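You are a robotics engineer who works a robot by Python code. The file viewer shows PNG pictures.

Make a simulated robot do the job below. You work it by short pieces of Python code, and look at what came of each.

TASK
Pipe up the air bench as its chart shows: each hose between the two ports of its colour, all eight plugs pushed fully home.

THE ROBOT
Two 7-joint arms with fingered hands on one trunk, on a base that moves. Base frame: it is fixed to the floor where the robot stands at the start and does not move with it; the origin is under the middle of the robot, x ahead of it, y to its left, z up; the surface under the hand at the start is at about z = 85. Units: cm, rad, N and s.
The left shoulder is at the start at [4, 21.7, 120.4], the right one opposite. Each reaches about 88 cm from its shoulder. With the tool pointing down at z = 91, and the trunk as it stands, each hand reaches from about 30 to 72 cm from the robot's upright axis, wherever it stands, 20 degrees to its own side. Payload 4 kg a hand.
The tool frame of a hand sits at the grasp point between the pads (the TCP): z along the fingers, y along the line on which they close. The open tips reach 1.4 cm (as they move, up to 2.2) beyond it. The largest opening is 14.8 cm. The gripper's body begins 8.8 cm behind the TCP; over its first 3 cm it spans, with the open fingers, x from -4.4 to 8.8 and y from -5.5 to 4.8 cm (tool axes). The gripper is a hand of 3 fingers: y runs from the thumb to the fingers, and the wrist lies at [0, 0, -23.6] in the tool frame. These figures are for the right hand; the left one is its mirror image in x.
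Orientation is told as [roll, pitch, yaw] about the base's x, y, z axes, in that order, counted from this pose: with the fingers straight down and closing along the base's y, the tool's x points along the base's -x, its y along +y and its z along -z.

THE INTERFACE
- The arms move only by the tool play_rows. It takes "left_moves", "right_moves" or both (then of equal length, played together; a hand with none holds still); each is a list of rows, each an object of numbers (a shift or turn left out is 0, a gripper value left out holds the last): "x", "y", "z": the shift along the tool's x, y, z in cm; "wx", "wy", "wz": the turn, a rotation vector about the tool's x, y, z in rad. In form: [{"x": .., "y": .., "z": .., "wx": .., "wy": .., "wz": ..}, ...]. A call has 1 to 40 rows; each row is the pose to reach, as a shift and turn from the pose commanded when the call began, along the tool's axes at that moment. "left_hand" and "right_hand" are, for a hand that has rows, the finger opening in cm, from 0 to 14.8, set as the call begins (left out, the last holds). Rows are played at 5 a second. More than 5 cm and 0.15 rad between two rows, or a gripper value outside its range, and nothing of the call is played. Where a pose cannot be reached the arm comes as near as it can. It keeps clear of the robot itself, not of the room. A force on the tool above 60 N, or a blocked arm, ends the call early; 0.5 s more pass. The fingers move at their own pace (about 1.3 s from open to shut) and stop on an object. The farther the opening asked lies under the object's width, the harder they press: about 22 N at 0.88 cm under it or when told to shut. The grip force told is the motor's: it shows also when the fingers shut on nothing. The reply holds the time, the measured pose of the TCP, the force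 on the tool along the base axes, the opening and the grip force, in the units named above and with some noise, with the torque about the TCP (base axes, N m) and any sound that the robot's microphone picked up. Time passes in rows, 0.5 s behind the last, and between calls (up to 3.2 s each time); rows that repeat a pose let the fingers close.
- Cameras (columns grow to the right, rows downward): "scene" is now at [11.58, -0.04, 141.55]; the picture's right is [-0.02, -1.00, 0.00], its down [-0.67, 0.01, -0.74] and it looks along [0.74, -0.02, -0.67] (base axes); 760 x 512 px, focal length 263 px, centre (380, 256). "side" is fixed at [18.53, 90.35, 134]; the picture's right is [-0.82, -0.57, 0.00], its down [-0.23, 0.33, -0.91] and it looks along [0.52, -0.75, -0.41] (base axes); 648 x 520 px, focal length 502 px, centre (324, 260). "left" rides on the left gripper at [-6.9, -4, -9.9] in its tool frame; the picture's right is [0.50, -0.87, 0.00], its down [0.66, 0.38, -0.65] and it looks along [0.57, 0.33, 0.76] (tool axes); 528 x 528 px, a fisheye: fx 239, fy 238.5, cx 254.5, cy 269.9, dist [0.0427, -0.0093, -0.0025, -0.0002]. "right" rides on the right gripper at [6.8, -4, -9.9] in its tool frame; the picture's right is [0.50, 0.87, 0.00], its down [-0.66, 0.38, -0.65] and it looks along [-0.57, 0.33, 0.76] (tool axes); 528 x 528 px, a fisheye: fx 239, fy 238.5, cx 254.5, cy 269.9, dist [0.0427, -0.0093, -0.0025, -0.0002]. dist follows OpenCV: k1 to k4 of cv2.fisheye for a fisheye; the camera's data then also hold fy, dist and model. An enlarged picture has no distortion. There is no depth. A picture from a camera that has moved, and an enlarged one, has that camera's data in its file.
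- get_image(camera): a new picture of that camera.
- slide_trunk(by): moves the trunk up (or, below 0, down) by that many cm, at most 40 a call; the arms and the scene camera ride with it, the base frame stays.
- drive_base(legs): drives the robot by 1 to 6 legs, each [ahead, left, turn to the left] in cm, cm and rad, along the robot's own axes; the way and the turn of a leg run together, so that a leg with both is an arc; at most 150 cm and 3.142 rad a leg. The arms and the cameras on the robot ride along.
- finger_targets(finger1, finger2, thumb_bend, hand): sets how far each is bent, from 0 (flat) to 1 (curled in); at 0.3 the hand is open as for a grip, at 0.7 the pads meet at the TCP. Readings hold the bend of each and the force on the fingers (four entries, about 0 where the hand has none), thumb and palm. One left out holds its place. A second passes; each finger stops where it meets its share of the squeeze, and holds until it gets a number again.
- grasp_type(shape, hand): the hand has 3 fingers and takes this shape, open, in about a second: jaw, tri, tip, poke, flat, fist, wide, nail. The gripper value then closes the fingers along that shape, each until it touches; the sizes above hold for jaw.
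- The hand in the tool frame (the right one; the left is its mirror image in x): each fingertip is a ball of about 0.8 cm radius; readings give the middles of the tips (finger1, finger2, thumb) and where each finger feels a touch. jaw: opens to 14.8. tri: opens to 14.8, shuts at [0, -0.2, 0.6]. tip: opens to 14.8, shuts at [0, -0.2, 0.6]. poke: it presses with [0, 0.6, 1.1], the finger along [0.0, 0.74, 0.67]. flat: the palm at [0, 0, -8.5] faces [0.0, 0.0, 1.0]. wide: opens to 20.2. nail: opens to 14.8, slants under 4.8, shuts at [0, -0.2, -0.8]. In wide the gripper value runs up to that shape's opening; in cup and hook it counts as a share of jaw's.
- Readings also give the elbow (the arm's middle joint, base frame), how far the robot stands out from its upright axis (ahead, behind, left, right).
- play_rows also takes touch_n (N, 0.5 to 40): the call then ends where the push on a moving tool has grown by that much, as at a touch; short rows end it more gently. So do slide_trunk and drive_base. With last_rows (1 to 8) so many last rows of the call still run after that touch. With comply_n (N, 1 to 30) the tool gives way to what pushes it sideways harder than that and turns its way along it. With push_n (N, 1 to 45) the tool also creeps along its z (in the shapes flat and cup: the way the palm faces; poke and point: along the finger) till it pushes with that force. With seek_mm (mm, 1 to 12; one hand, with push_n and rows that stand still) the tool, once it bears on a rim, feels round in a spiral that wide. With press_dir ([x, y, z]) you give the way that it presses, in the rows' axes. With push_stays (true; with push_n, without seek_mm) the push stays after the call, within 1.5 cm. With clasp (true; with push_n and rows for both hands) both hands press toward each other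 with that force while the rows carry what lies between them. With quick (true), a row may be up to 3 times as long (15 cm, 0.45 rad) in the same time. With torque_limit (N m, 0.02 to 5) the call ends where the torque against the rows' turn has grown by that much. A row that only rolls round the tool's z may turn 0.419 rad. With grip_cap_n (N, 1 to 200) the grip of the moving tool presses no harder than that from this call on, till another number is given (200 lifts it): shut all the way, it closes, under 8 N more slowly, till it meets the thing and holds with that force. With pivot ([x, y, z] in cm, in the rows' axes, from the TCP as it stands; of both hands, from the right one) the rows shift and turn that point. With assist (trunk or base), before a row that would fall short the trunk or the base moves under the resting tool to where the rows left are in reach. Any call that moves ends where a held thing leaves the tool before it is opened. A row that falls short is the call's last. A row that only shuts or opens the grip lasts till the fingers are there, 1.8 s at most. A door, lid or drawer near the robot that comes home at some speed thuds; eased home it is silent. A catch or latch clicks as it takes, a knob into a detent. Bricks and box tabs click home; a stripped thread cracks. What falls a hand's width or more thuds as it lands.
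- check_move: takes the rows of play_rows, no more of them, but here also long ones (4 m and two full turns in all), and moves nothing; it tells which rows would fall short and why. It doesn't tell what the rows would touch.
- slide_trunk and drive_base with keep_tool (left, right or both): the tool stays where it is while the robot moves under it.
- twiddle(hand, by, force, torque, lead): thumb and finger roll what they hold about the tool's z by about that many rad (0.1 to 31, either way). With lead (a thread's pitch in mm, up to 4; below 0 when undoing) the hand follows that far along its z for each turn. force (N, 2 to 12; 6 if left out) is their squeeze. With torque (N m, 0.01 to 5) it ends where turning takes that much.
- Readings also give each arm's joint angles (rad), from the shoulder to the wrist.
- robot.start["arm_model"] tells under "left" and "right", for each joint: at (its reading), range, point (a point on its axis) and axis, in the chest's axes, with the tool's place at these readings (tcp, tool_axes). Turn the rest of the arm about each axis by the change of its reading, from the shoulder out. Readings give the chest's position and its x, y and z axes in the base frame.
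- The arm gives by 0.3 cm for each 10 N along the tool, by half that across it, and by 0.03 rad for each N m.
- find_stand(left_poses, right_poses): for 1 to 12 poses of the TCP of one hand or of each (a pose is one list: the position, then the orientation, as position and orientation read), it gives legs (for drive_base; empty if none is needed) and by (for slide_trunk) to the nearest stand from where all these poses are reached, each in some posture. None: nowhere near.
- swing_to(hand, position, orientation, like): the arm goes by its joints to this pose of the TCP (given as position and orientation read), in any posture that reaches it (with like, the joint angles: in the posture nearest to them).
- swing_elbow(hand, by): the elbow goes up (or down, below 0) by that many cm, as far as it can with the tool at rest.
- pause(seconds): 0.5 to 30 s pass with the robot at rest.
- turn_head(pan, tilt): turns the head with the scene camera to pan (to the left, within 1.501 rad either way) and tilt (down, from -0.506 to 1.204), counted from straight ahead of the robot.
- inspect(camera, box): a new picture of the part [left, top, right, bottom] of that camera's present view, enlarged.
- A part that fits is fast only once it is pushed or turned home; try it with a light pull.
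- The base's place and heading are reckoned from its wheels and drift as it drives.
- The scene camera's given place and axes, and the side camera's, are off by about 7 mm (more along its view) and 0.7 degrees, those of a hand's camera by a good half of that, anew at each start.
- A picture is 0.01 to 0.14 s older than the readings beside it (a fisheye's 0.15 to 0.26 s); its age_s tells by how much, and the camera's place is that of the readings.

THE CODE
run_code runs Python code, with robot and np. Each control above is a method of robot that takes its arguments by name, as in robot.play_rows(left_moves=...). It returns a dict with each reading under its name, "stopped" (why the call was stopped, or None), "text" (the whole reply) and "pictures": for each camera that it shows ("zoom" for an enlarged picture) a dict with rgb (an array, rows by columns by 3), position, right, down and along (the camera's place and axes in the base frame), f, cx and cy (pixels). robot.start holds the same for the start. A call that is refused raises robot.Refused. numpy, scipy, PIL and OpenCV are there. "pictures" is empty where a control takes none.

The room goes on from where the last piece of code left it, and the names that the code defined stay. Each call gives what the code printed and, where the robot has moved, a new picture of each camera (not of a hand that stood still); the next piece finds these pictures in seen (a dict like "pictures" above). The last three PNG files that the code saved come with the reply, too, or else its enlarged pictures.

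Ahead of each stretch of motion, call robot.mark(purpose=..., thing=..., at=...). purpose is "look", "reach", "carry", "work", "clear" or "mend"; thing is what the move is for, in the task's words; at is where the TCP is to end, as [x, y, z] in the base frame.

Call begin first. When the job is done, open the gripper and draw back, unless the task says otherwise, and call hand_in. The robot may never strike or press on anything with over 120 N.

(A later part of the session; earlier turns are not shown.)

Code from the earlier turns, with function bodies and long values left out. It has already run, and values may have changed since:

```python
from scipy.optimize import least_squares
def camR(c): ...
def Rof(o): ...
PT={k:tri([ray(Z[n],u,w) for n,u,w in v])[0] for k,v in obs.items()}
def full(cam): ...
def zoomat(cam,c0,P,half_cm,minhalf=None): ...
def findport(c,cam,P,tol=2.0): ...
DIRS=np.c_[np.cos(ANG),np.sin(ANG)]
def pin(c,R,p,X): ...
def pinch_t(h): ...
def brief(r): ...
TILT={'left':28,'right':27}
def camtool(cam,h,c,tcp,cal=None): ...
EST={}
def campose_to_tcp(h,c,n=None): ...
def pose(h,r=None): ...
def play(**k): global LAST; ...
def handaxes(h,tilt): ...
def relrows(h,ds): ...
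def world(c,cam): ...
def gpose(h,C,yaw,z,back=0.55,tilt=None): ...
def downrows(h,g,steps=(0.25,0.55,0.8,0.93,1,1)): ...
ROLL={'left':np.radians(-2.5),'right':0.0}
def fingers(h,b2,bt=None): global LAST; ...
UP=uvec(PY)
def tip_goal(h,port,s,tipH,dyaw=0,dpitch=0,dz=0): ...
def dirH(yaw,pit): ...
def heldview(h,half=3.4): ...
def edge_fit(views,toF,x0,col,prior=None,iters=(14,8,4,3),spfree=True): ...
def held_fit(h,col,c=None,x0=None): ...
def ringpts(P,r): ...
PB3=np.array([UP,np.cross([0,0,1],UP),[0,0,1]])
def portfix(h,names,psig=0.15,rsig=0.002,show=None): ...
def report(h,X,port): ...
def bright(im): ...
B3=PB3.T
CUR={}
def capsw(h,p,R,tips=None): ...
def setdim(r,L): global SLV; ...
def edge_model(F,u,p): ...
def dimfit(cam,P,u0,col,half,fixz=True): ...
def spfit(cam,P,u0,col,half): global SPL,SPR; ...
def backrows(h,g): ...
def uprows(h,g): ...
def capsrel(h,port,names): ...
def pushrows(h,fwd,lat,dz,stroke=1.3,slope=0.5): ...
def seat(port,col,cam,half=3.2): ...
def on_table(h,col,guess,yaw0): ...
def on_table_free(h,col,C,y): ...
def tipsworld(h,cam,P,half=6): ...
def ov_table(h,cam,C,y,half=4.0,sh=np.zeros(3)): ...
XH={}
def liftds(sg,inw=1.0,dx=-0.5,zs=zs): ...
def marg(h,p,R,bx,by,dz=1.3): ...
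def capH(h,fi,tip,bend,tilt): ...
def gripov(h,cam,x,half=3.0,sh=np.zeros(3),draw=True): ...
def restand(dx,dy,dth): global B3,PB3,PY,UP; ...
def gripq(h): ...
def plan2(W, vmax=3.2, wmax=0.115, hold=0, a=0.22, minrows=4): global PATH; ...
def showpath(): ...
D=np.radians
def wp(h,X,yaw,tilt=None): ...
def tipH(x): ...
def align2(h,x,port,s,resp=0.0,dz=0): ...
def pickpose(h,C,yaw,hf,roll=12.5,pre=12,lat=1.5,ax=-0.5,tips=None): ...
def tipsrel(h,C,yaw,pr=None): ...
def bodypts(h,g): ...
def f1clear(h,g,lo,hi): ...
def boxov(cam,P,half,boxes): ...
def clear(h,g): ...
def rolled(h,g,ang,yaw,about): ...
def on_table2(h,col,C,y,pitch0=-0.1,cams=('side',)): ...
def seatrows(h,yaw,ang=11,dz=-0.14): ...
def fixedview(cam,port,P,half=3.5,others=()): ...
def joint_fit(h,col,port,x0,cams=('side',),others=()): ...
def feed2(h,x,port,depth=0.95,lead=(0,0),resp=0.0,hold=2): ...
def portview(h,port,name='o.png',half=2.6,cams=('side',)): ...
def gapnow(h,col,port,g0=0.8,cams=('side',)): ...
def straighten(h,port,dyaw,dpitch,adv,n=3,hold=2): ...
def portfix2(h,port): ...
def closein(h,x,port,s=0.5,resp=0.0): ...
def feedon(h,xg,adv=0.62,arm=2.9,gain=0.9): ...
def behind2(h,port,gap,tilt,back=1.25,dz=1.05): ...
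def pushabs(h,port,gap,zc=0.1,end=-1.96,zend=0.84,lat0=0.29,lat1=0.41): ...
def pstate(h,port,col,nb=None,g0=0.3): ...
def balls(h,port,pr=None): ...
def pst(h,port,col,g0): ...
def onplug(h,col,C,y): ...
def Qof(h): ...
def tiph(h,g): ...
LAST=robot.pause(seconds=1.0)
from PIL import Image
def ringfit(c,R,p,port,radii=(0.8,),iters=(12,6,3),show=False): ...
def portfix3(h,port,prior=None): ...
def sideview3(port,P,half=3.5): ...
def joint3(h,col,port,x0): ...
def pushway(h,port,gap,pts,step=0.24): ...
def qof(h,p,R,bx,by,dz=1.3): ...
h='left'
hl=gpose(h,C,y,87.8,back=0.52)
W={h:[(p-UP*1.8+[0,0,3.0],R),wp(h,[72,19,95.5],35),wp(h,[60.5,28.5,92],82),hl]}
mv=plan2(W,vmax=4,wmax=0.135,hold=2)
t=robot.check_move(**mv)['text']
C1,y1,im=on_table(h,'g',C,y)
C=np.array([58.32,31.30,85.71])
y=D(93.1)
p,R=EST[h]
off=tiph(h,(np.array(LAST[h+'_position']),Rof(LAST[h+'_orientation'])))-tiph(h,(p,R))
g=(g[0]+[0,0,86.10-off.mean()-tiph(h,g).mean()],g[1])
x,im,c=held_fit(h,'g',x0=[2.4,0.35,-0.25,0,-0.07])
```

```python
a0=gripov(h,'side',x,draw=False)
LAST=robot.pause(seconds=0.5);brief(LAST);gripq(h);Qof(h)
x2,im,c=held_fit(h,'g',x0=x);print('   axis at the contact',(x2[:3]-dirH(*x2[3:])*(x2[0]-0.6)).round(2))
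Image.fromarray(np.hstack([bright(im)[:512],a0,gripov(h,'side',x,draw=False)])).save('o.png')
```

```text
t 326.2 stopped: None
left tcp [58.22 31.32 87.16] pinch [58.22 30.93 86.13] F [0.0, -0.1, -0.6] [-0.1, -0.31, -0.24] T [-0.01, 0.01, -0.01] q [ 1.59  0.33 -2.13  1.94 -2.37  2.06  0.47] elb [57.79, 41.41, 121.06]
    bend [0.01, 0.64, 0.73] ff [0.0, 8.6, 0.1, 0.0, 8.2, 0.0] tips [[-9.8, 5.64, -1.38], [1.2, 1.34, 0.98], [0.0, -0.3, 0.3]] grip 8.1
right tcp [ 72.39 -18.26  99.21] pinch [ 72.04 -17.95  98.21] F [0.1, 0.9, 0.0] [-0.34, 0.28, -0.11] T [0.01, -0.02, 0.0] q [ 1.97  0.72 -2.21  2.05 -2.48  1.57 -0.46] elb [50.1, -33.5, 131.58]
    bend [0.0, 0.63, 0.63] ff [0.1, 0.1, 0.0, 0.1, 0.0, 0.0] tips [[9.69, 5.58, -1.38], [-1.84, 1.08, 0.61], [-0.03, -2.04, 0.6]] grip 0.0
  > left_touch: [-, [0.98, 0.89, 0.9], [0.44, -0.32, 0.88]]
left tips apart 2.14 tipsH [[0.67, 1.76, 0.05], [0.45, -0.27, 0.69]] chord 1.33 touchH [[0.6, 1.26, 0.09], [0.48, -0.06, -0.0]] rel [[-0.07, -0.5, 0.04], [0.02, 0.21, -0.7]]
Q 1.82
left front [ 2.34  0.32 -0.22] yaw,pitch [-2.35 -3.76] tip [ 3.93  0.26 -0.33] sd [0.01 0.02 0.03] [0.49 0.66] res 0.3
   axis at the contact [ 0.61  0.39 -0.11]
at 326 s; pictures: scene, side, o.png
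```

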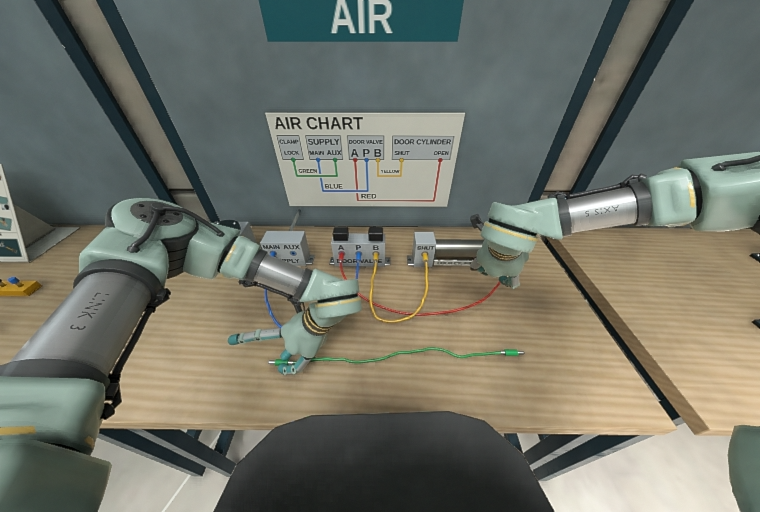

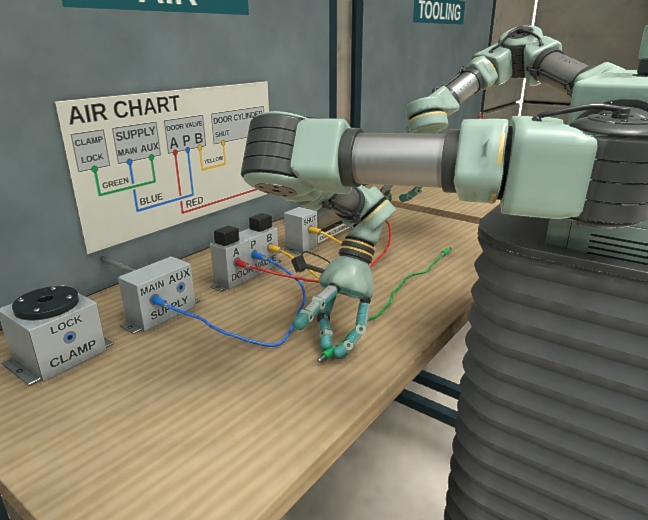

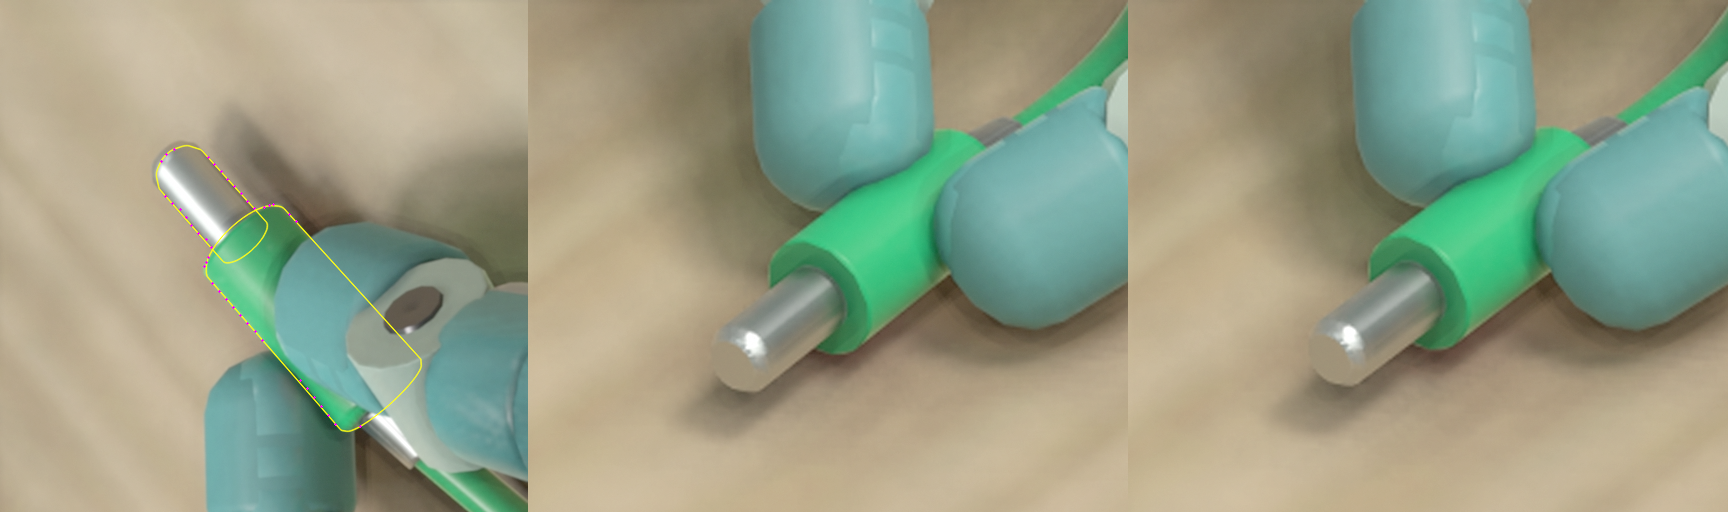

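```python
EST.clear()
robot.mark(purpose='carry',thing='green plug to CLAMP LOCK',at=[85.0,57.4,91.8])
r=play(left_moves=relrows(h,[[0,0,0.25],[0,0.05,0.7],[0,0.2,1.25],[0,0.35,1.6]]));gripq(h);Qof(h)
x3,im,c=held_fit(h,'g',x0=x2);print('   axis at the contact',(x3[:3]-dirH(*x3[3:])*(x3[0]-0.6)).round(2))
Image.fromarray(np.hstack([bright(im)[:512],gripov(h,'side',x3,draw=False)])).save('o.png')
```

```text
t 327.5 stopped: None
left tcp [58.18 31.84 88.93] pinch [58.18 31.45 87.9 ] F [0.5, -0.1, 0.6]  T [0.0, 0.0, 0.01] q [ 1.63  0.34 -2.13  1.97 -2.35  2.07  0.45] elb [57.77, 41.78, 122.13]
    bend [0.01, 0.64, 0.73] ff [0.0, 8.6, 0.1, 0.0, 8.1, 0.0] tips [[-9.8, 5.64, -1.38], [1.2, 1.34, 0.98], [0.0, -0.3, 0.3]] grip 7.7
right tcp [ 72.39 -18.26  99.21] pinch [ 72.04 -17.95  98.21] F [0.3, 0.0, 0.3]  T [0.02, 0.0, 0.03] q [ 1.97  0.72 -2.21  2.05 -2.48  1.57 -0.46] elb [50.1, -33.5, 131.58]
    bend [0.0, 0.63, 0.63] ff [0.0, 0.0, 0.0, 0.1, 0.0, 0.0] tips [[9.69, 5.58, -1.38], [-1.84, 1.08, 0.61], [-0.03, -2.04, 0.6]] grip 0.1
  > left_touch: [-, [0.98, 0.78, 0.94], [0.49, -0.16, 1.06]]
  > left joints allow a turn about the tool's z of: [3.665, -2.967]
left tips apart 2.14 tipsH [[0.67, 1.76, 0.05], [0.45, -0.27, 0.69]] chord 1.07 touchH [[0.58, 1.17, 0.02], [0.61, 0.11, -0.12]] rel [[-0.1, -0.59, -0.03], [0.16, 0.38, -0.82]]
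Q 1.66
left front [ 2.39  0.33 -0.21] yaw,pitch [-6.56  2.73] tip [ 3.98  0.15 -0.14] sd [0.01 0.02 0.03] [0.37 0.51] res 0.14
   axis at the contact [ 0.61  0.53 -0.3 ]
at 328 s; pictures: scene, left, side, o.png
```

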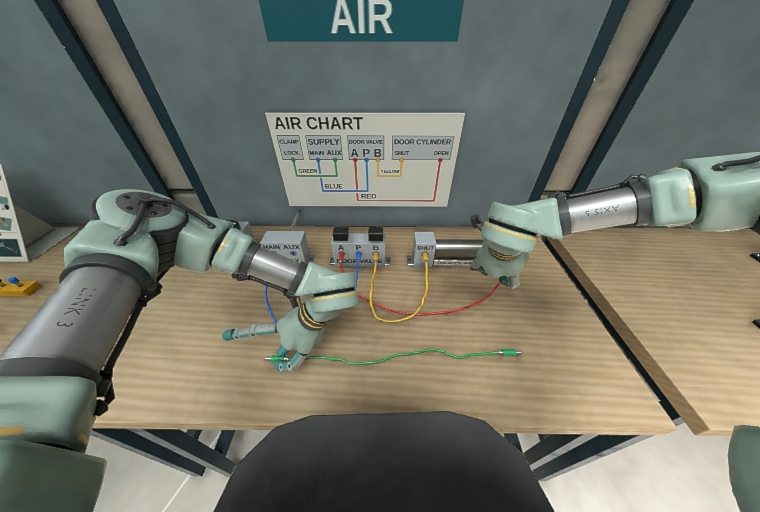

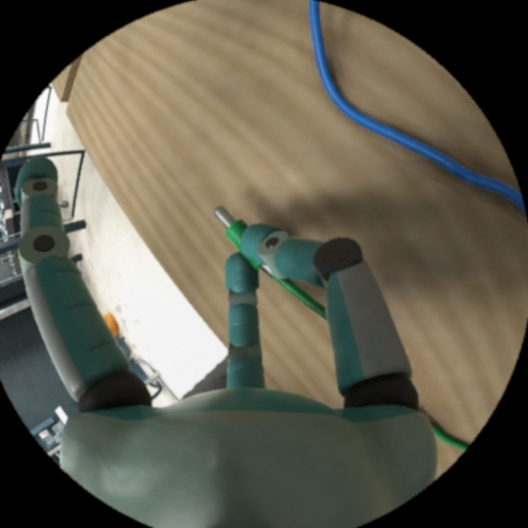

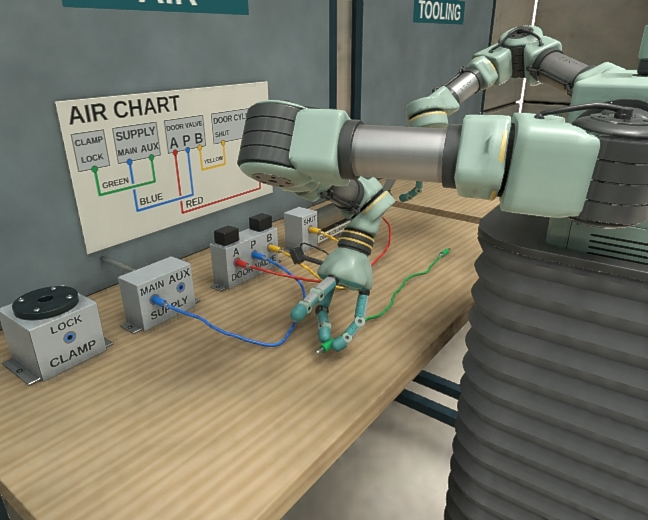

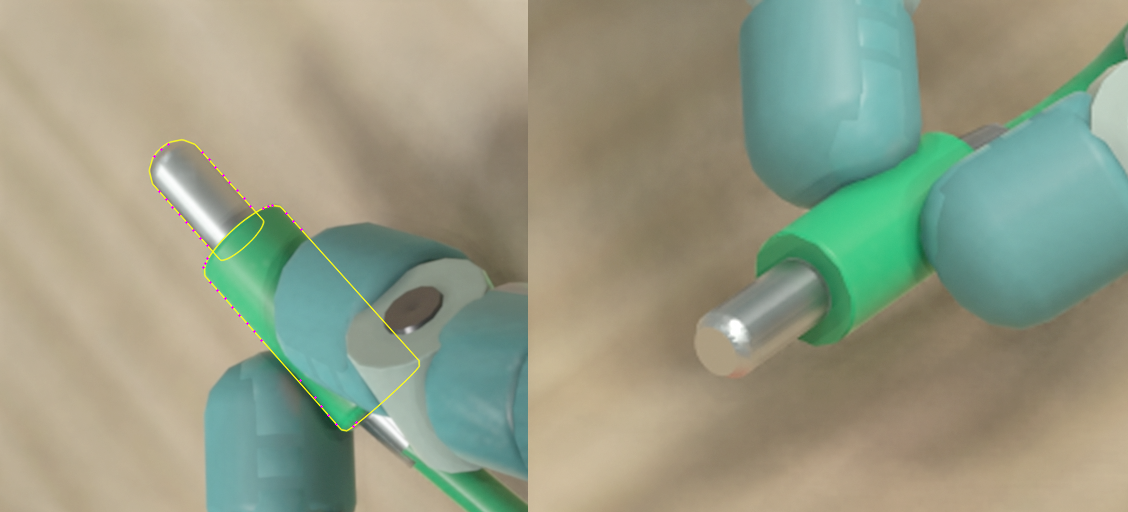

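```python
XH[h]=x3;xe=np.array(x3);xe[3]=D(-2);xe[4]=D(5.5);xe[1]+=0.13;xe[2]+=0.08
g=tip_goal(h,PT['LOCK'],1.9,tipH(xe),dyaw=xe[3],dpitch=xe[4]);print('goal pinch',g[0]+g[1]@pinch_t(h),clear(h,g))
W=[wp(h,(58.9,38,89.4),86),wp(h,(62.5,46,90.8),64),wp(h,(69,53,91.6),37,35),wp(h,(77,56.4,91.4),14,33),g]
mv=plan2({h:W},vmax=2.6,wmax=0.095,hold=2);showpath()
print([float(marg(h,p,R,18.63,10.5)) for p,R in PATH[h]]);print([min(v[0] for v in clear(h,q).values()) for q in PATH[h]])
t=robot.check_move(**mv)['text'];print(t[:300]);assert t.startswith('every row')
play(**mv);gripq(h)
x,im,c=held_fit(h,'g',x0=xe);Image.fromarray(bright(im)).save('h.png')
```

```text
goal pinch [84.61 57.05 90.8 ] {'f1': (1.8, 'clamp'), 'cam': (7.9, 'clamp'), 'palm': (7.9, 'clamp'), 'thumb': (5.9, 'clamp'), 'f2': (6.1, 'clamp')}
0 {'left': ([58.2, 32.0, 88.0], 92.0)} 
1 {'left': ([58.2, 33.0, 88.3], 91.0)} 
2 {'left': ([58.4, 34.3, 88.6], 90.0)} 
3 {'left': ([58.6, 36.1, 89.0], 88.0)} 
4 {'left': ([58.9, 38.2, 89.4], 85.0)} 
5 {'left': ([59.6, 40.5, 89.9], 80.0)} 
6 {'left': ([60.4, 42.4, 90.2], 75.0)} 
7 {'left': ([61.3, 44.1, 90.5], 70.0)} 
8 {'left': ([62.3, 45.7, 90.8], 64.0)} 
9 {'left': ([63.4, 47.3, 91.0], 59.0)} 
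10 {'left': ([64.5, 48.8, 91.2], 54.0)} 
11 {'left': ([65.8, 50.2, 91.4], 48.0)} 
12 {'left': ([67.1, 51.5, 91.5], 43.0)} 
13 {'left': ([68.5, 52.7, 91.6], 38.0)} 
14 {'left': ([70.1, 53.7, 91.6], 33.0)} 
15 {'left': ([71.7, 54.6, 91.6], 27.0)} 
16 {'left': ([73.5, 55.4, 91.5], 22.0)} 
17 {'left': ([75.5, 56.1, 91.5], 17.0)} 
18 {'left': ([77.7, 56.5, 91.4], 12.0)} 
19 {'left': ([79.9, 56.8, 91.2], 7.0)} 
20 {'left': ([81.7, 56.9, 91.1], 4.0)} 
21 {'left': ([83.1, 57.0, 90.9], 2.0)} 
22 {'left': ([84.0, 57.0, 90.9], 0.0)} 
23 {'left': ([84.6, 57.0, 90.8], -1.0)} 
[0.42, 0.41, 0.4, 0.38, 0.36, 0.32, 0.28, 0.22, 0.17, 0.12, 0.08, 0.06, 0.06, 0.08, 0.11, 0.17, 0.26, 0.36, 0.49, 0.62, 0.73, 0.8, 0.81, 0.81]
[22.7, 22.7, 22.7, 22.7, 22.7, 22.5, 22.2, 21.9, 21.5, 21.2, 20.1, 18.3, 16.5, 14.6, 12.7, 10.7, 8.6, 6.5, 4.4, 2.8, 2.2, 2.0, 1.9, 1.8]
every row is in reach
left fingertips at the last pose, as now bent (base frame): [[94.2, 56.7, 98.6], [85.3, 58.6, 90.7], [85.2, 56.6, 91.3]]
t 333.5 stopped: None
left tcp [85.14 56.99 91.72] pinch [84.65 57.01 90.73] F [0.0, -0.5, 0.3] [0.11, 0.15, -0.12] T [-0.02, 0.01, 0.02] q [ 1.64  0.92 -2.06  1.2  -1.77  0.78 -1.96] elb [46.92, 59.77, 122.0]
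    bend [0.01, 0.64, 0.73] ff [0.0, 8.2, 0.0, 0.1, 7.9, 0.0] tips [[-9.8, 5.64, -1.38], [1.2, 1.34, 0.98], [0.0, -0.3, 0.3]] grip 7.6
right tcp [ 72.36 -18.01  99.19] pinch [ 72.01 -17.7   98.19] F [-0.5, 0.4, -0.3] [0.0, -0.06, 0.14] T [0.0, 0.0, 0.0] q [ 1.97  0.72 -2.21  2.05 -2.48  1.57 -0.46] elb [50.33, -33.37, 131.44]
    bend [0.0, 0.63, 0.63] ff [0.1, 0.1, 0.0, 0.1, 0.1, 0.0] tips [[9.69, 5.58, -1.38], [-1.84, 1.08, 0.61], [-0.03, -2.04, 0.6]] grip 0.1
  > left_touch: [-, [0.93, 0.75, 0.87], [0.41, -0.12, 1.06]]
  > left joints allow a turn about the tool's z of: [1.047, -5.061]
left tips apart 2.14 tipsH [[0.67, 1.76, 0.05], [0.45, -0.27, 0.69]] chord 1.03 touchH [[0.56, 1.11, 0.09], [0.68, 0.1, -0.07]] rel [[-0.11, -0.65, 0.04], [0.23, 0.37, -0.76]]
left front [ 2.37  0.37 -0.04] yaw,pitch [-4.1   7.24] tip [3.95 0.26 0.16] sd [0.01 0.02 0.03] [0.36 0.5 ] res 0.37
at 333 s; pictures: scene, left, side, h.png
```

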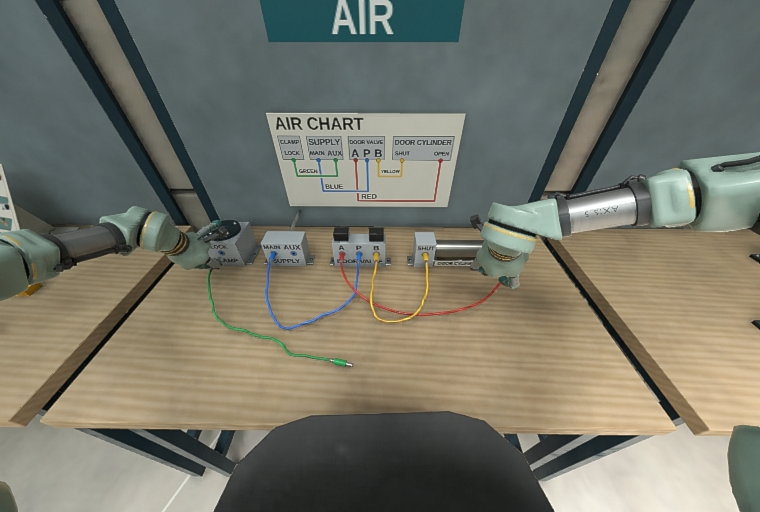

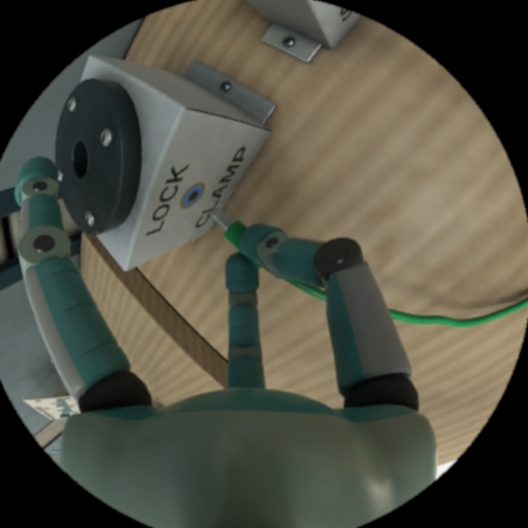

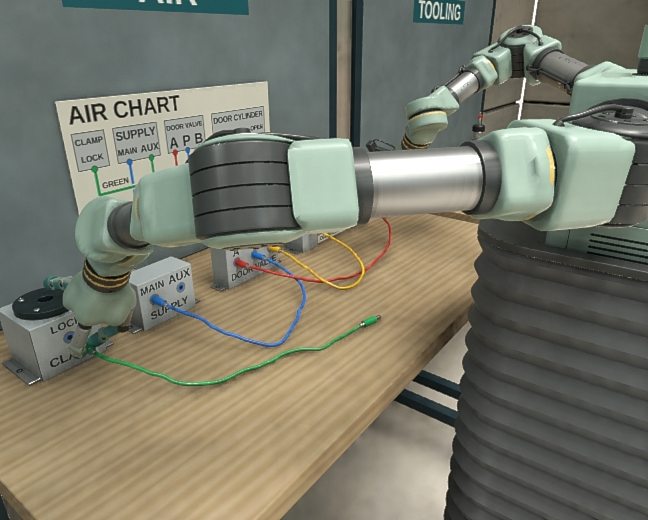

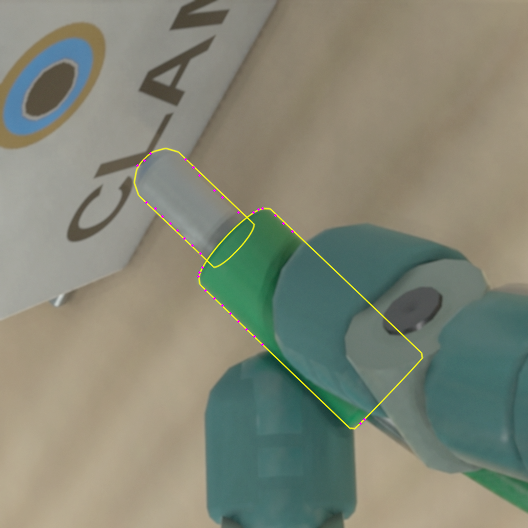

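```python
portfix(h,['LOCK']);d0=portfix3(h,'LOCK',prior=EST[h][0]-campose_to_tcp(h,full(h))[0]);xj=joint3(h,'g','LOCK',x);report(h,xj,'LOCK');report(h,x,'LOCK')
print(clear(h,align2(h,xj,PT['LOCK'],0.5,0)),clear(h,align2(h,xj,PT['LOCK'],-0.95,0)))
```

```text
left ports ['LOCK'] pose fix [-0.05  0.03 -0.09] [-0.04  0.06 -0.02] res 0.23
   ring LOCK shift [0.   0.   0.01] n 72 res 0.16
left LOCK pose fix [-0.05  0.03 -0.09]
   ring LOCK shift [-0.01  0.    0.01] n 50 res 0.09
left front [ 2.36  0.36 -0.03] yaw,pitch [-3.68  7.44] res 0.55
    left tip-port (along,left,up) [-1.84 -0.25  0.1 ] dir [-1.66  2.18]
    left tip-port (along,left,up) [-1.83 -0.24  0.08] dir [-2.08  1.98]
{'f1': (1.4, 'clamp'), 'cam': (6.6, 'clamp'), 'palm': (6.4, 'clamp'), 'thumb': (4.3, 'clamp'), 'f2': (4.7, 'clamp')} {'f1': (1.4, 'clamp'), 'cam': (5.9, 'clamp'), 'palm': (5.2, 'clamp'), 'thumb': (2.9, 'clamp'), 'f2': (3.2, 'clamp')}
at 333 s; pictures: o.png
```

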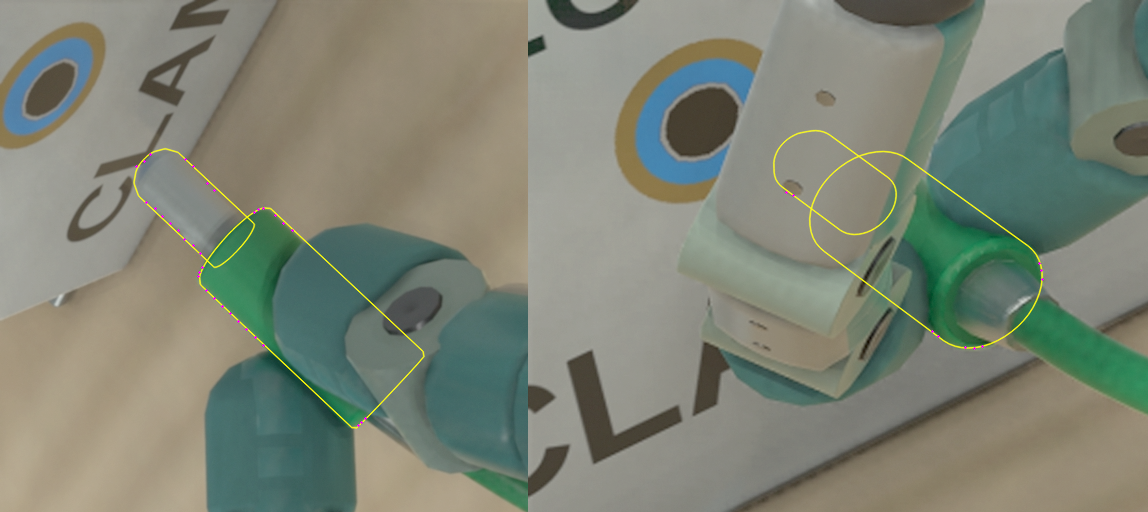

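```python
def fixview3(cam,port,P,half=3.5):
    c0=full(cam);c=zoomat(cam,c0,PT[port],2.5,minhalf=10);cc=world(c,cam);sh=np.zeros(3)
    if cam=='scene':
        b=findport(c,cam,PT[port],1.5)
        if b is not None:
            R=camR(cc);sup=(b[2]@DIRS.T).max(0);f=lambda v:(pin(cc,R,cc['position']+R[:,:2]@v,ringpts(PT[port],0.8))@DIRS.T).max(0)-sup
            sh=R[:,:2]@least_squares(f,[0,0],loss='cauchy').x
    sh=sh+ringfit(c,camR(cc),cc['position']+sh,port)
    c=zoomat(cam,c0,P,half,minhalf=10);cc=world(c,cam);return c,camR(cc),cc['position']+sh
def joint4(h,col,port,x0,cams=('side','scene')):
    tp,tR=EST[h];A=handaxes(h,TILT[h]);c=heldview(h);p,R=camtool(h,h,c,None);vs=[(c,tR@R,tp+tR@p)]
    toF=lambda x:(tp+tR@(pinch_t(h)+A@x[:3]),tR@A@dirH(x[3],x[4]));x0=np.array(x0,float)
    for cam in cams: vs.append(fixview3(cam,port,toF(x0)[0]-UP*0.5))
    x,sd,res,ims=edge_fit(vs,toF,x0,col,lambda x:np.r_[(x[:3]-x0[:3])*3,(x[3:]-x0[3:])*10],iters=(7,5,3,3))
    print(h,'front',x[:3],'yaw,pitch',np.degrees(x[3:]),'res',round(res,2))
    Image.fromarray(np.hstack([bright(i)[:512,:620] for i in ims])).save('o.png');return x
rows=closein(h,xj,'LOCK',s=0.5,resp=D(0.5));play(left_moves=rows,touch_n=6)
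d1=portfix3(h,'LOCK',prior=d0);x,im,c=held_fit(h,'g',x0=xj);report(h,x,'LOCK')
xj2=joint4(h,'g','LOCK',x,cams=('scene',));report(h,xj2,'LOCK');gripq(h)
```

```text
t 335.1 stopped: None
left tcp [86.53 56.86 91.64] pinch [86.01 56.87 90.67] F [0.3, -0.2, 0.0]  T [0.01, -0.03, 0.01] q [ 1.63  0.85 -2.05  1.09 -1.72  0.84 -2.01] elb [48.4, 57.97, 121.7]
    bend [0.01, 0.64, 0.73] ff [0.0, 8.3, 0.1, 0.1, 8.1, 0.1] tips [[-9.8, 5.64, -1.38], [1.2, 1.34, 0.98], [0.0, -0.3, 0.3]] grip 8.6
right tcp [ 72.36 -18.02  99.19] pinch [ 72.01 -17.71  98.19] F [-0.1, 0.2, 0.1]  T [0.02, 0.01, 0.0] q [ 1.97  0.72 -2.21  2.05 -2.48  1.57 -0.46] elb [50.33, -33.37, 131.44]
    bend [0.0, 0.63, 0.63] ff [0.0, 0.1, 0.0, 0.0, 0.0, 0.0] tips [[9.69, 5.58, -1.38], [-1.84, 1.08, 0.61], [-0.03, -2.04, 0.6]] grip 0.1
  > left_touch: [-, [0.92, 0.79, 0.97], [0.36, -0.16, 1.06]]
  > left joints allow a turn about the tool's z of: [0.873, -5.061]
   ring LOCK shift [-0.12  0.09  0.  ] n 72 res 0.07
left LOCK pose fix [-0.03  0.15 -0.  ]
left front [2.39 0.44 0.02] yaw,pitch [-1.94  9.38] tip [3.96 0.39 0.28] sd [0.01 0.02 0.03] [0.34 0.5 ] res 0.17
    left tip-port (along,left,up) [-0.42 -0.02 -0.  ] dir [1.62 2.31]
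   ring LOCK shift [-0.   -0.    0.01] n 61 res 0.13
left front [ 2.41  0.48 -0.  ] yaw,pitch [-1.43  9.43] res 0.26
    left tip-port (along,left,up) [-0.41  0.04 -0.03] dir [2.13 2.36]
left tips apart 2.14 tipsH [[0.67, 1.76, 0.05], [0.45, -0.27, 0.69]] chord 1.11 touchH [[0.64, 1.14, 0.03], [0.7, 0.04, -0.06]] rel [[-0.03, -0.62, -0.02], [0.25, 0.31, -0.75]]
at 336 s; pictures: scene, left, side, o.png
```

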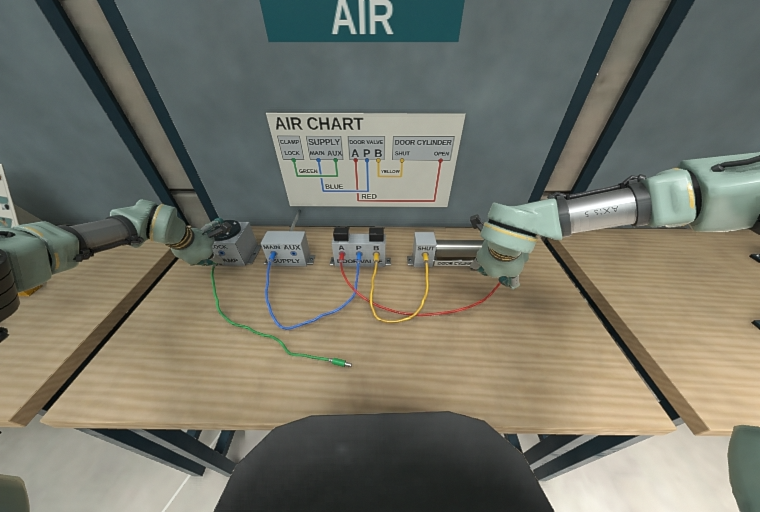

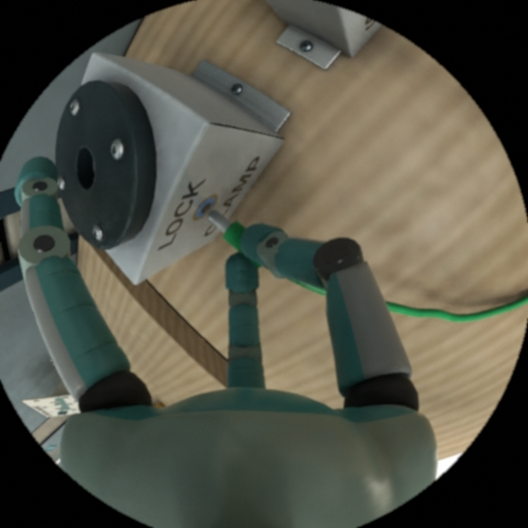

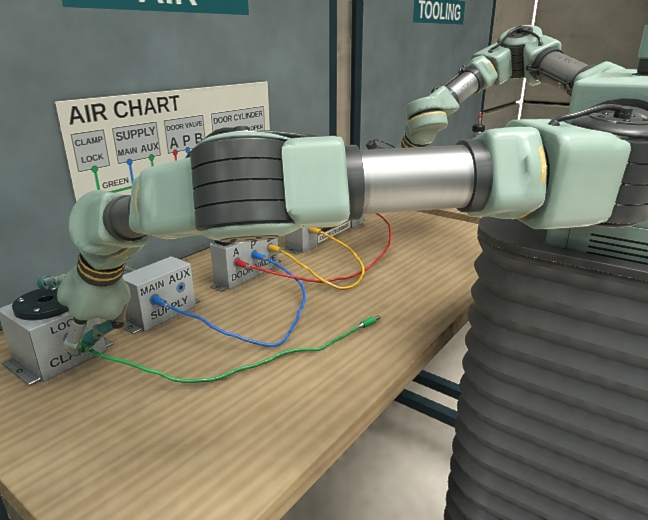

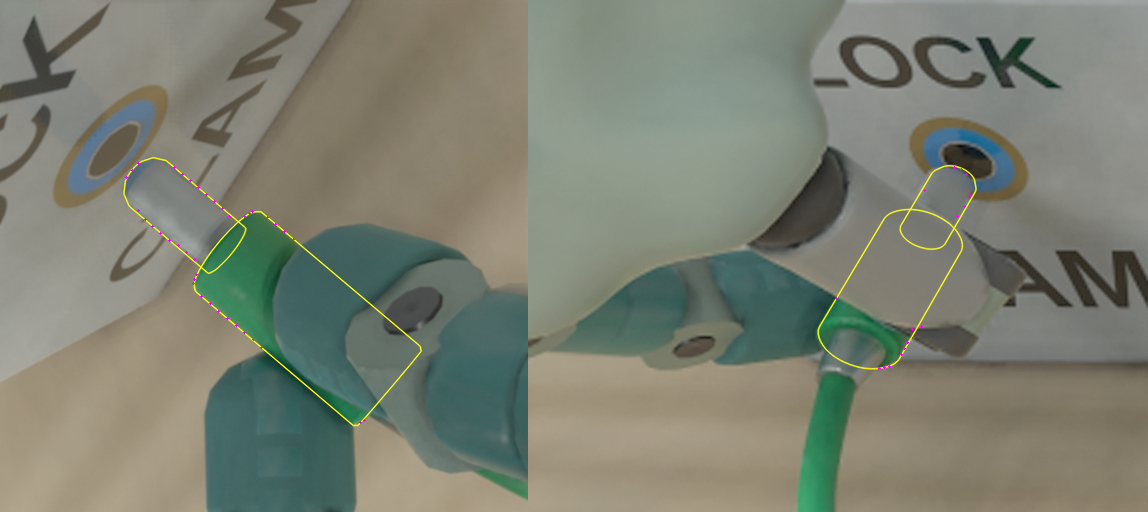

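```python
xj=(x+xj2)/2
robot.mark(purpose='work',thing='green plug into CLAMP LOCK',at=[round(float(v),1) for v in pose(h)[0]+UP*1.2])
rows=feed2(h,xj,'LOCK',0.75,lead=(-0.02,-0.02),resp=D(0.8),hold=1);play(left_moves=rows,touch_n=4)
xg=gapnow(h,'g','LOCK',g0=1.05,cams=('scene',));gripq(h)
```

```text
t 339.1 stopped: stopped in row 9 (left hand): the force on the tool changed by as much as was asked; the commanded pose now lies on the row's line, as far along as the tool got
left tcp [87.7  56.85 91.69] pinch [87.15 56.87 90.74] F [-0.7, -0.7, -0.5]  T [0.03, -0.02, 0.02] q [ 1.6   0.81 -2.01  0.96 -1.62  0.89 -2.19] elb [49.33, 56.7, 121.42]
    bend [0.01, 0.64, 0.73] ff [0.1, 8.3, 0.0, 0.0, 8.4, 0.0] tips [[-9.8, 5.64, -1.38], [1.2, 1.34, 0.98], [0.0, -0.3, 0.3]] grip 8.0
right tcp [ 72.37 -18.    99.17] pinch [ 72.02 -17.69  98.17] F [0.7, 0.6, 0.1]  T [0.01, 0.01, 0.01] q [ 1.97  0.71 -2.21  2.05 -2.48  1.57 -0.46] elb [50.4, -33.37, 131.21]
    bend [0.0, 0.63, 0.63] ff [0.1, 0.0, 0.0, 0.0, 0.0, 0.1] tips [[9.69, 5.58, -1.38], [-1.84, 1.08, 0.61], [-0.03, -2.04, 0.6]] grip 0.2
  > left_touch: [-, [1.03, 0.76, 0.97], [0.39, -0.33, 1.13]]
  > left joints allow a turn about the tool's z of: [0.698, -5.236]
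  > stopped in row 9 (left hand): the force on the tool changed by as much as was asked; the commanded pose now lies on the row's line, as far along as the tool got
LOCK gap 1.05 yaw,pitch [0.91 3.86] res 0.91
left tips apart 2.14 tipsH [[0.67, 1.76, 0.05], [0.45, -0.27, 0.69]] chord 1.27 touchH [[0.55, 1.17, -0.04], [0.65, -0.09, -0.18]] rel [[-0.12, -0.59, -0.09], [0.2, 0.18, -0.88]]
at 339 s; pictures: scene, left, side, o.png
```

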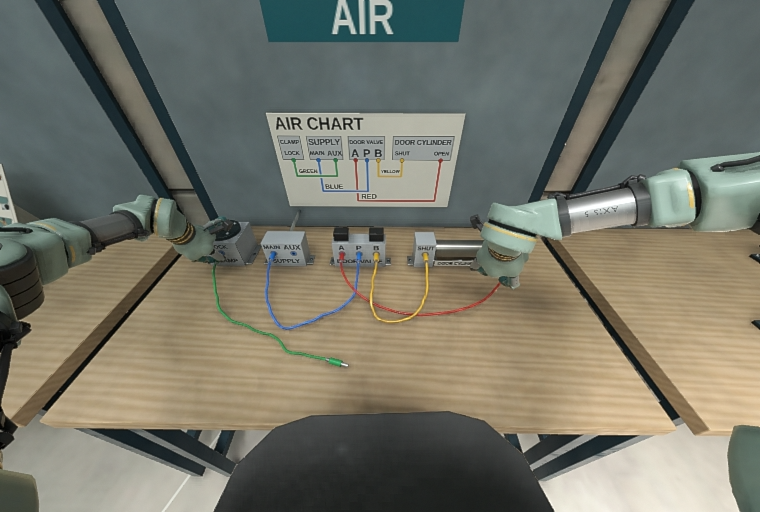

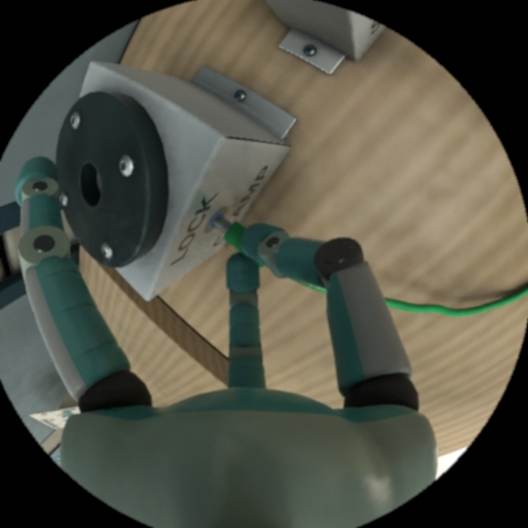

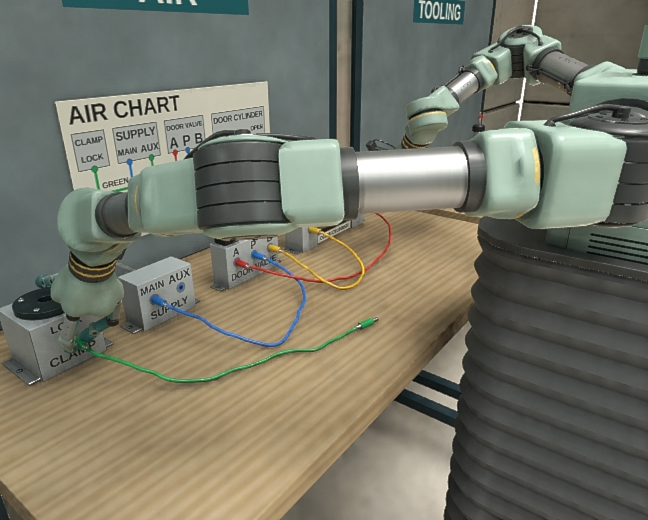

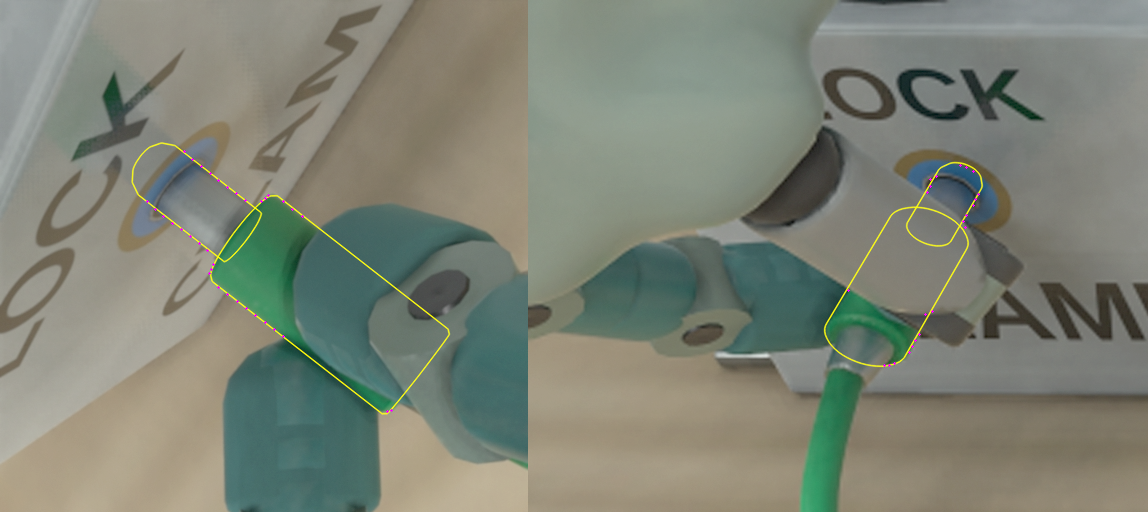

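```python
play(left_moves=feedon(h,xg,adv=0.62,gain=0.8),touch_n=7)
xg=gapnow(h,'g','LOCK',g0=0.68,cams=('scene',));gripq(h)
```

```text
t 341.0 stopped: None
left tcp [87.99 57.01 91.86] pinch [87.44 57.03 90.91] F [-3.7, -0.7, 0.5] [-3.85, -0.47, -0.51] T [0.0, 0.03, 0.02] q [ 1.59  0.78 -2.    0.91 -1.6   0.91 -2.23] elb [50.25, 55.92, 121.11]
    bend [0.01, 0.64, 0.72] ff [0.1, 8.0, 0.0, 0.1, 9.1, 0.0] tips [[-9.8, 5.64, -1.38], [1.11, 1.16, 0.91], [0.01, -0.45, 0.41]] grip 8.4
right tcp [ 72.32 -18.02  99.2 ] pinch [ 71.97 -17.71  98.2 ] F [0.4, -0.2, 0.2] [-0.21, -0.08, 0.36] T [-0.01, -0.02, 0.03] q [ 1.97  0.71 -2.21  2.05 -2.48  1.57 -0.46] elb [50.4, -33.37, 131.21]
    bend [0.0, 0.63, 0.63] ff [0.0, 0.0, 0.0, 0.0, 0.0, 0.0] tips [[9.69, 5.58, -1.38], [-1.84, 1.08, 0.61], [-0.03, -2.04, 0.6]] grip 0.0
  > left_touch: [-, [0.98, 0.68, 0.94], [0.4, -0.28, 1.04]]
  > left joints allow a turn about the tool's z of: [0.698, -5.236]
LOCK gap 0.82 yaw,pitch [ 3.11 -1.41] res 0.84
left tips apart 2.01 tipsH [[0.62, 1.56, 0.1], [0.45, -0.39, 0.55]] chord 1.13 touchH [[0.54, 1.08, -0.01], [0.61, -0.04, -0.1]] rel [[-0.09, -0.48, -0.11], [0.17, 0.35, -0.65]]
at 341 s; pictures: scene, left, side, o.png
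```

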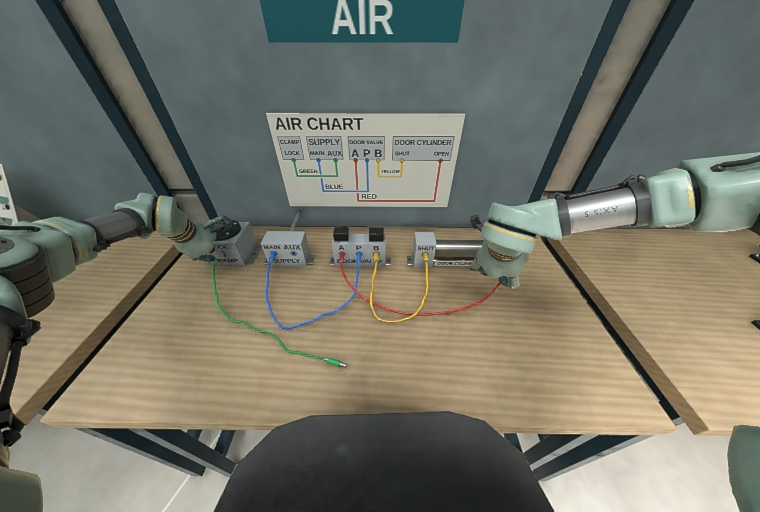

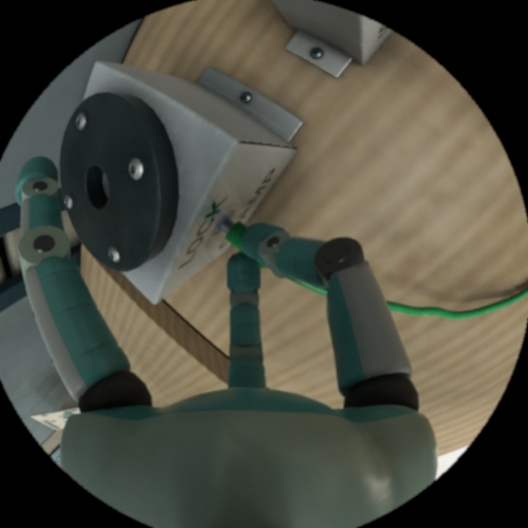

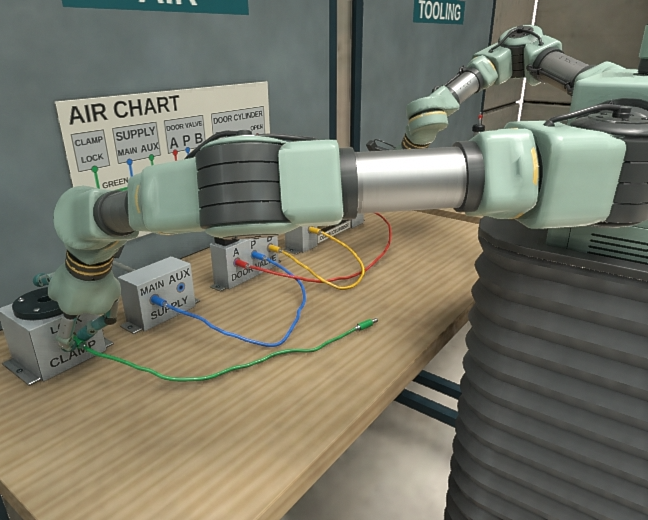

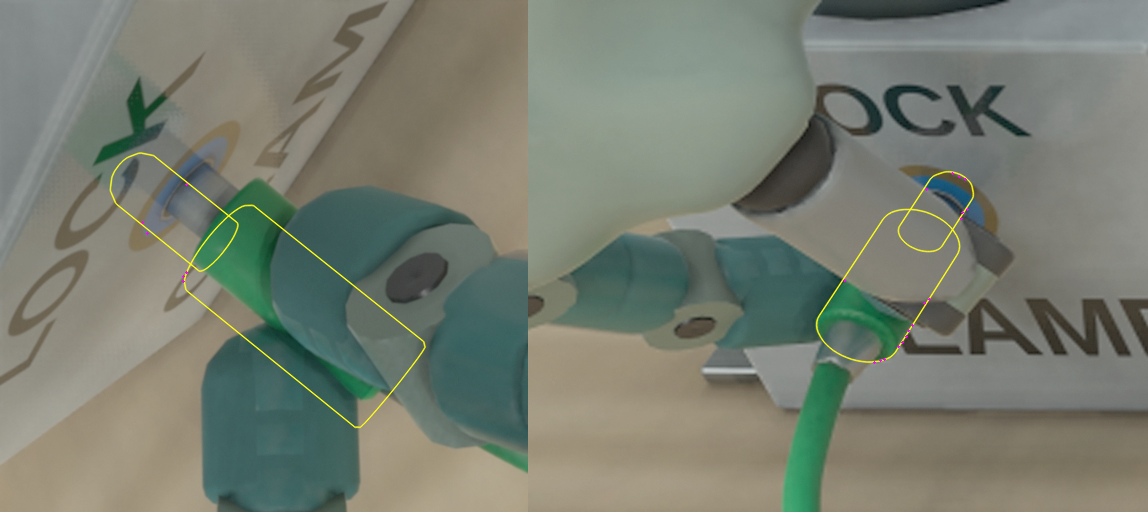

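```python
def gap3(h,col,port,g0=0.7,cams=('side',),prior=None,a0=(0,0.02)):
    out=[]
    for cam in (h,)+tuple(cams):
        c=zoomat(cam,full(cam),PT[port]-1.4*UP,3.2,minhalf=10);cc=world(c,cam);R=camR(cc);p=cc['position']+(np.array(prior) if (cam==h and prior is not None) else 0)
        d=ringfit(c,R,p,port,iters=(14,6,3) if cam==h else (6,3));out.append((c,R,p+d))
    toF=lambda x:(PT[port]-x[0]*(B3@dirH(x[1],x[2])),B3@dirH(x[1],x[2]))
    x,sd,res,ims=edge_fit(out,toF,[g0,*a0],col,lambda x:x[1:]*10,iters=(14,8,4,3),spfree=False)
    print(port,'gap %.2f yaw,pitch'%x[0],np.degrees(x[1:]),'res',round(res,2));Image.fromarray(np.hstack([bright(i)[:512,:620] for i in ims])).save('o.png');return x
xg=gap3(h,'g','LOCK',0.8,cams=('scene',),prior=d1)
```

```text
ring LOCK shift [-0.09 -0.05 -0.  ] n 56 res 0.07
   ring LOCK shift [ 0.   -0.01  0.01] n 29 res 0.07
LOCK gap 0.68 yaw,pitch [1.11 1.18] res 0.53
at 341 s; pictures: o.png
```

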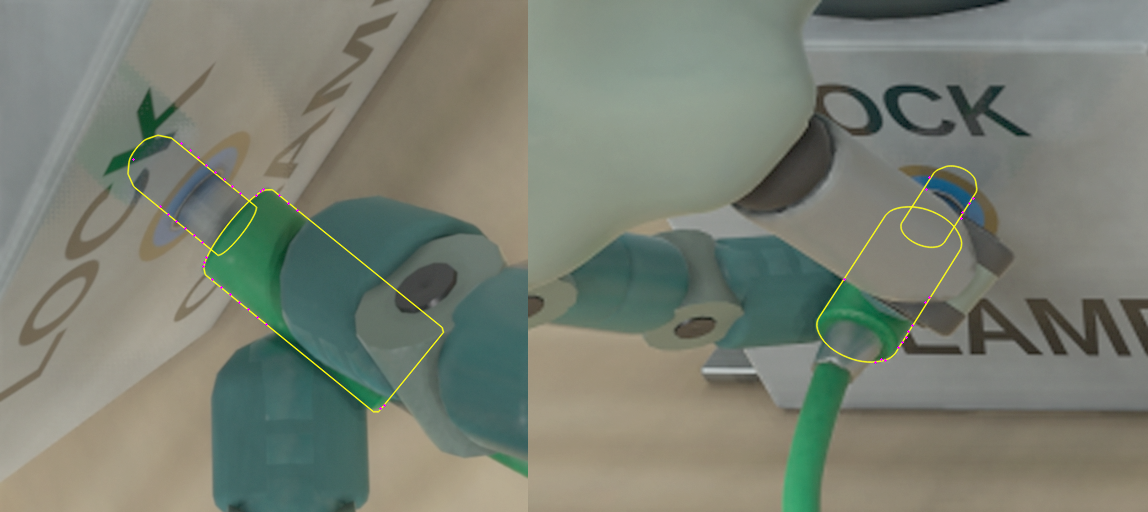

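```python
fingers(h,0.615,0.635)
ROLL['left']=D(-2)
d2=portfix3(h,'LOCK',prior=d1);xg=gap3(h,'g','LOCK',0.68,cams=('scene',),prior=d2)
g=behind2(h,'LOCK',xg[0],36,dz=1.15);print((PB3@(g[0]-pose(h)[0])).round(2),[clear(h,(g[0]+B3@d,g[1]))['f1'] for d in ([0,0,0],[0.7,0,-1.12],[2.4,0.2,-0.65])],marg(h,*g,18.63,10.5))
```

```text
t 342.0 stopped: None
left tcp [88.33 57.05 91.87] pinch [87.78 57.07 90.91] F [-0.4, 0.4, 0.1] [-0.99, -0.07, 0.01] T [0.03, -0.01, 0.05] q [ 1.59  0.78 -2.    0.91 -1.6   0.91 -2.24] elb [50.25, 55.92, 121.11]
    bend [0.01, 0.61, 0.62] ff [0.1, 0.0, 0.0, 0.0, 0.0, 0.0] tips [[-9.8, 5.64, -1.38], [2.0, 1.28, 0.68], [-0.04, -2.09, 0.43]] grip 0.1
right tcp [ 72.34 -18.03  99.21] pinch [ 71.99 -17.72  98.21] F [0.0, -0.7, 0.2] [0.15, -0.04, 0.05] T [0.0, 0.01, 0.02] q [ 1.97  0.72 -2.21  2.06 -2.49  1.57 -0.46] elb [50.04, -33.24, 131.59]
    bend [0.0, 0.63, 0.63] ff [0.0, 0.0, 0.0, 0.0, 0.0, 0.0] tips [[9.69, 5.58, -1.38], [-1.84, 1.08, 0.61], [-0.03, -2.04, 0.6]] grip 0.0
   ring LOCK shift [ 0.1  -0.01  0.01] n 48 res 0.13
left LOCK pose fix [-0.1   0.1  -0.04]
   ring LOCK shift [0. 0. 0.] n 49 res 0.14
   ring LOCK shift [ 0.06 -0.04  0.12] n 23 res 0.28
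LOCK gap 0.65 yaw,pitch [0.51 3.86] res 0.55
[-2.86  0.39  0.3 ] [(3.0, 'clamp'), (1.9, 'clamp'), (2.3, 'clamp')] 0.89
at 342 s; pictures: scene, left, side, o.png
```

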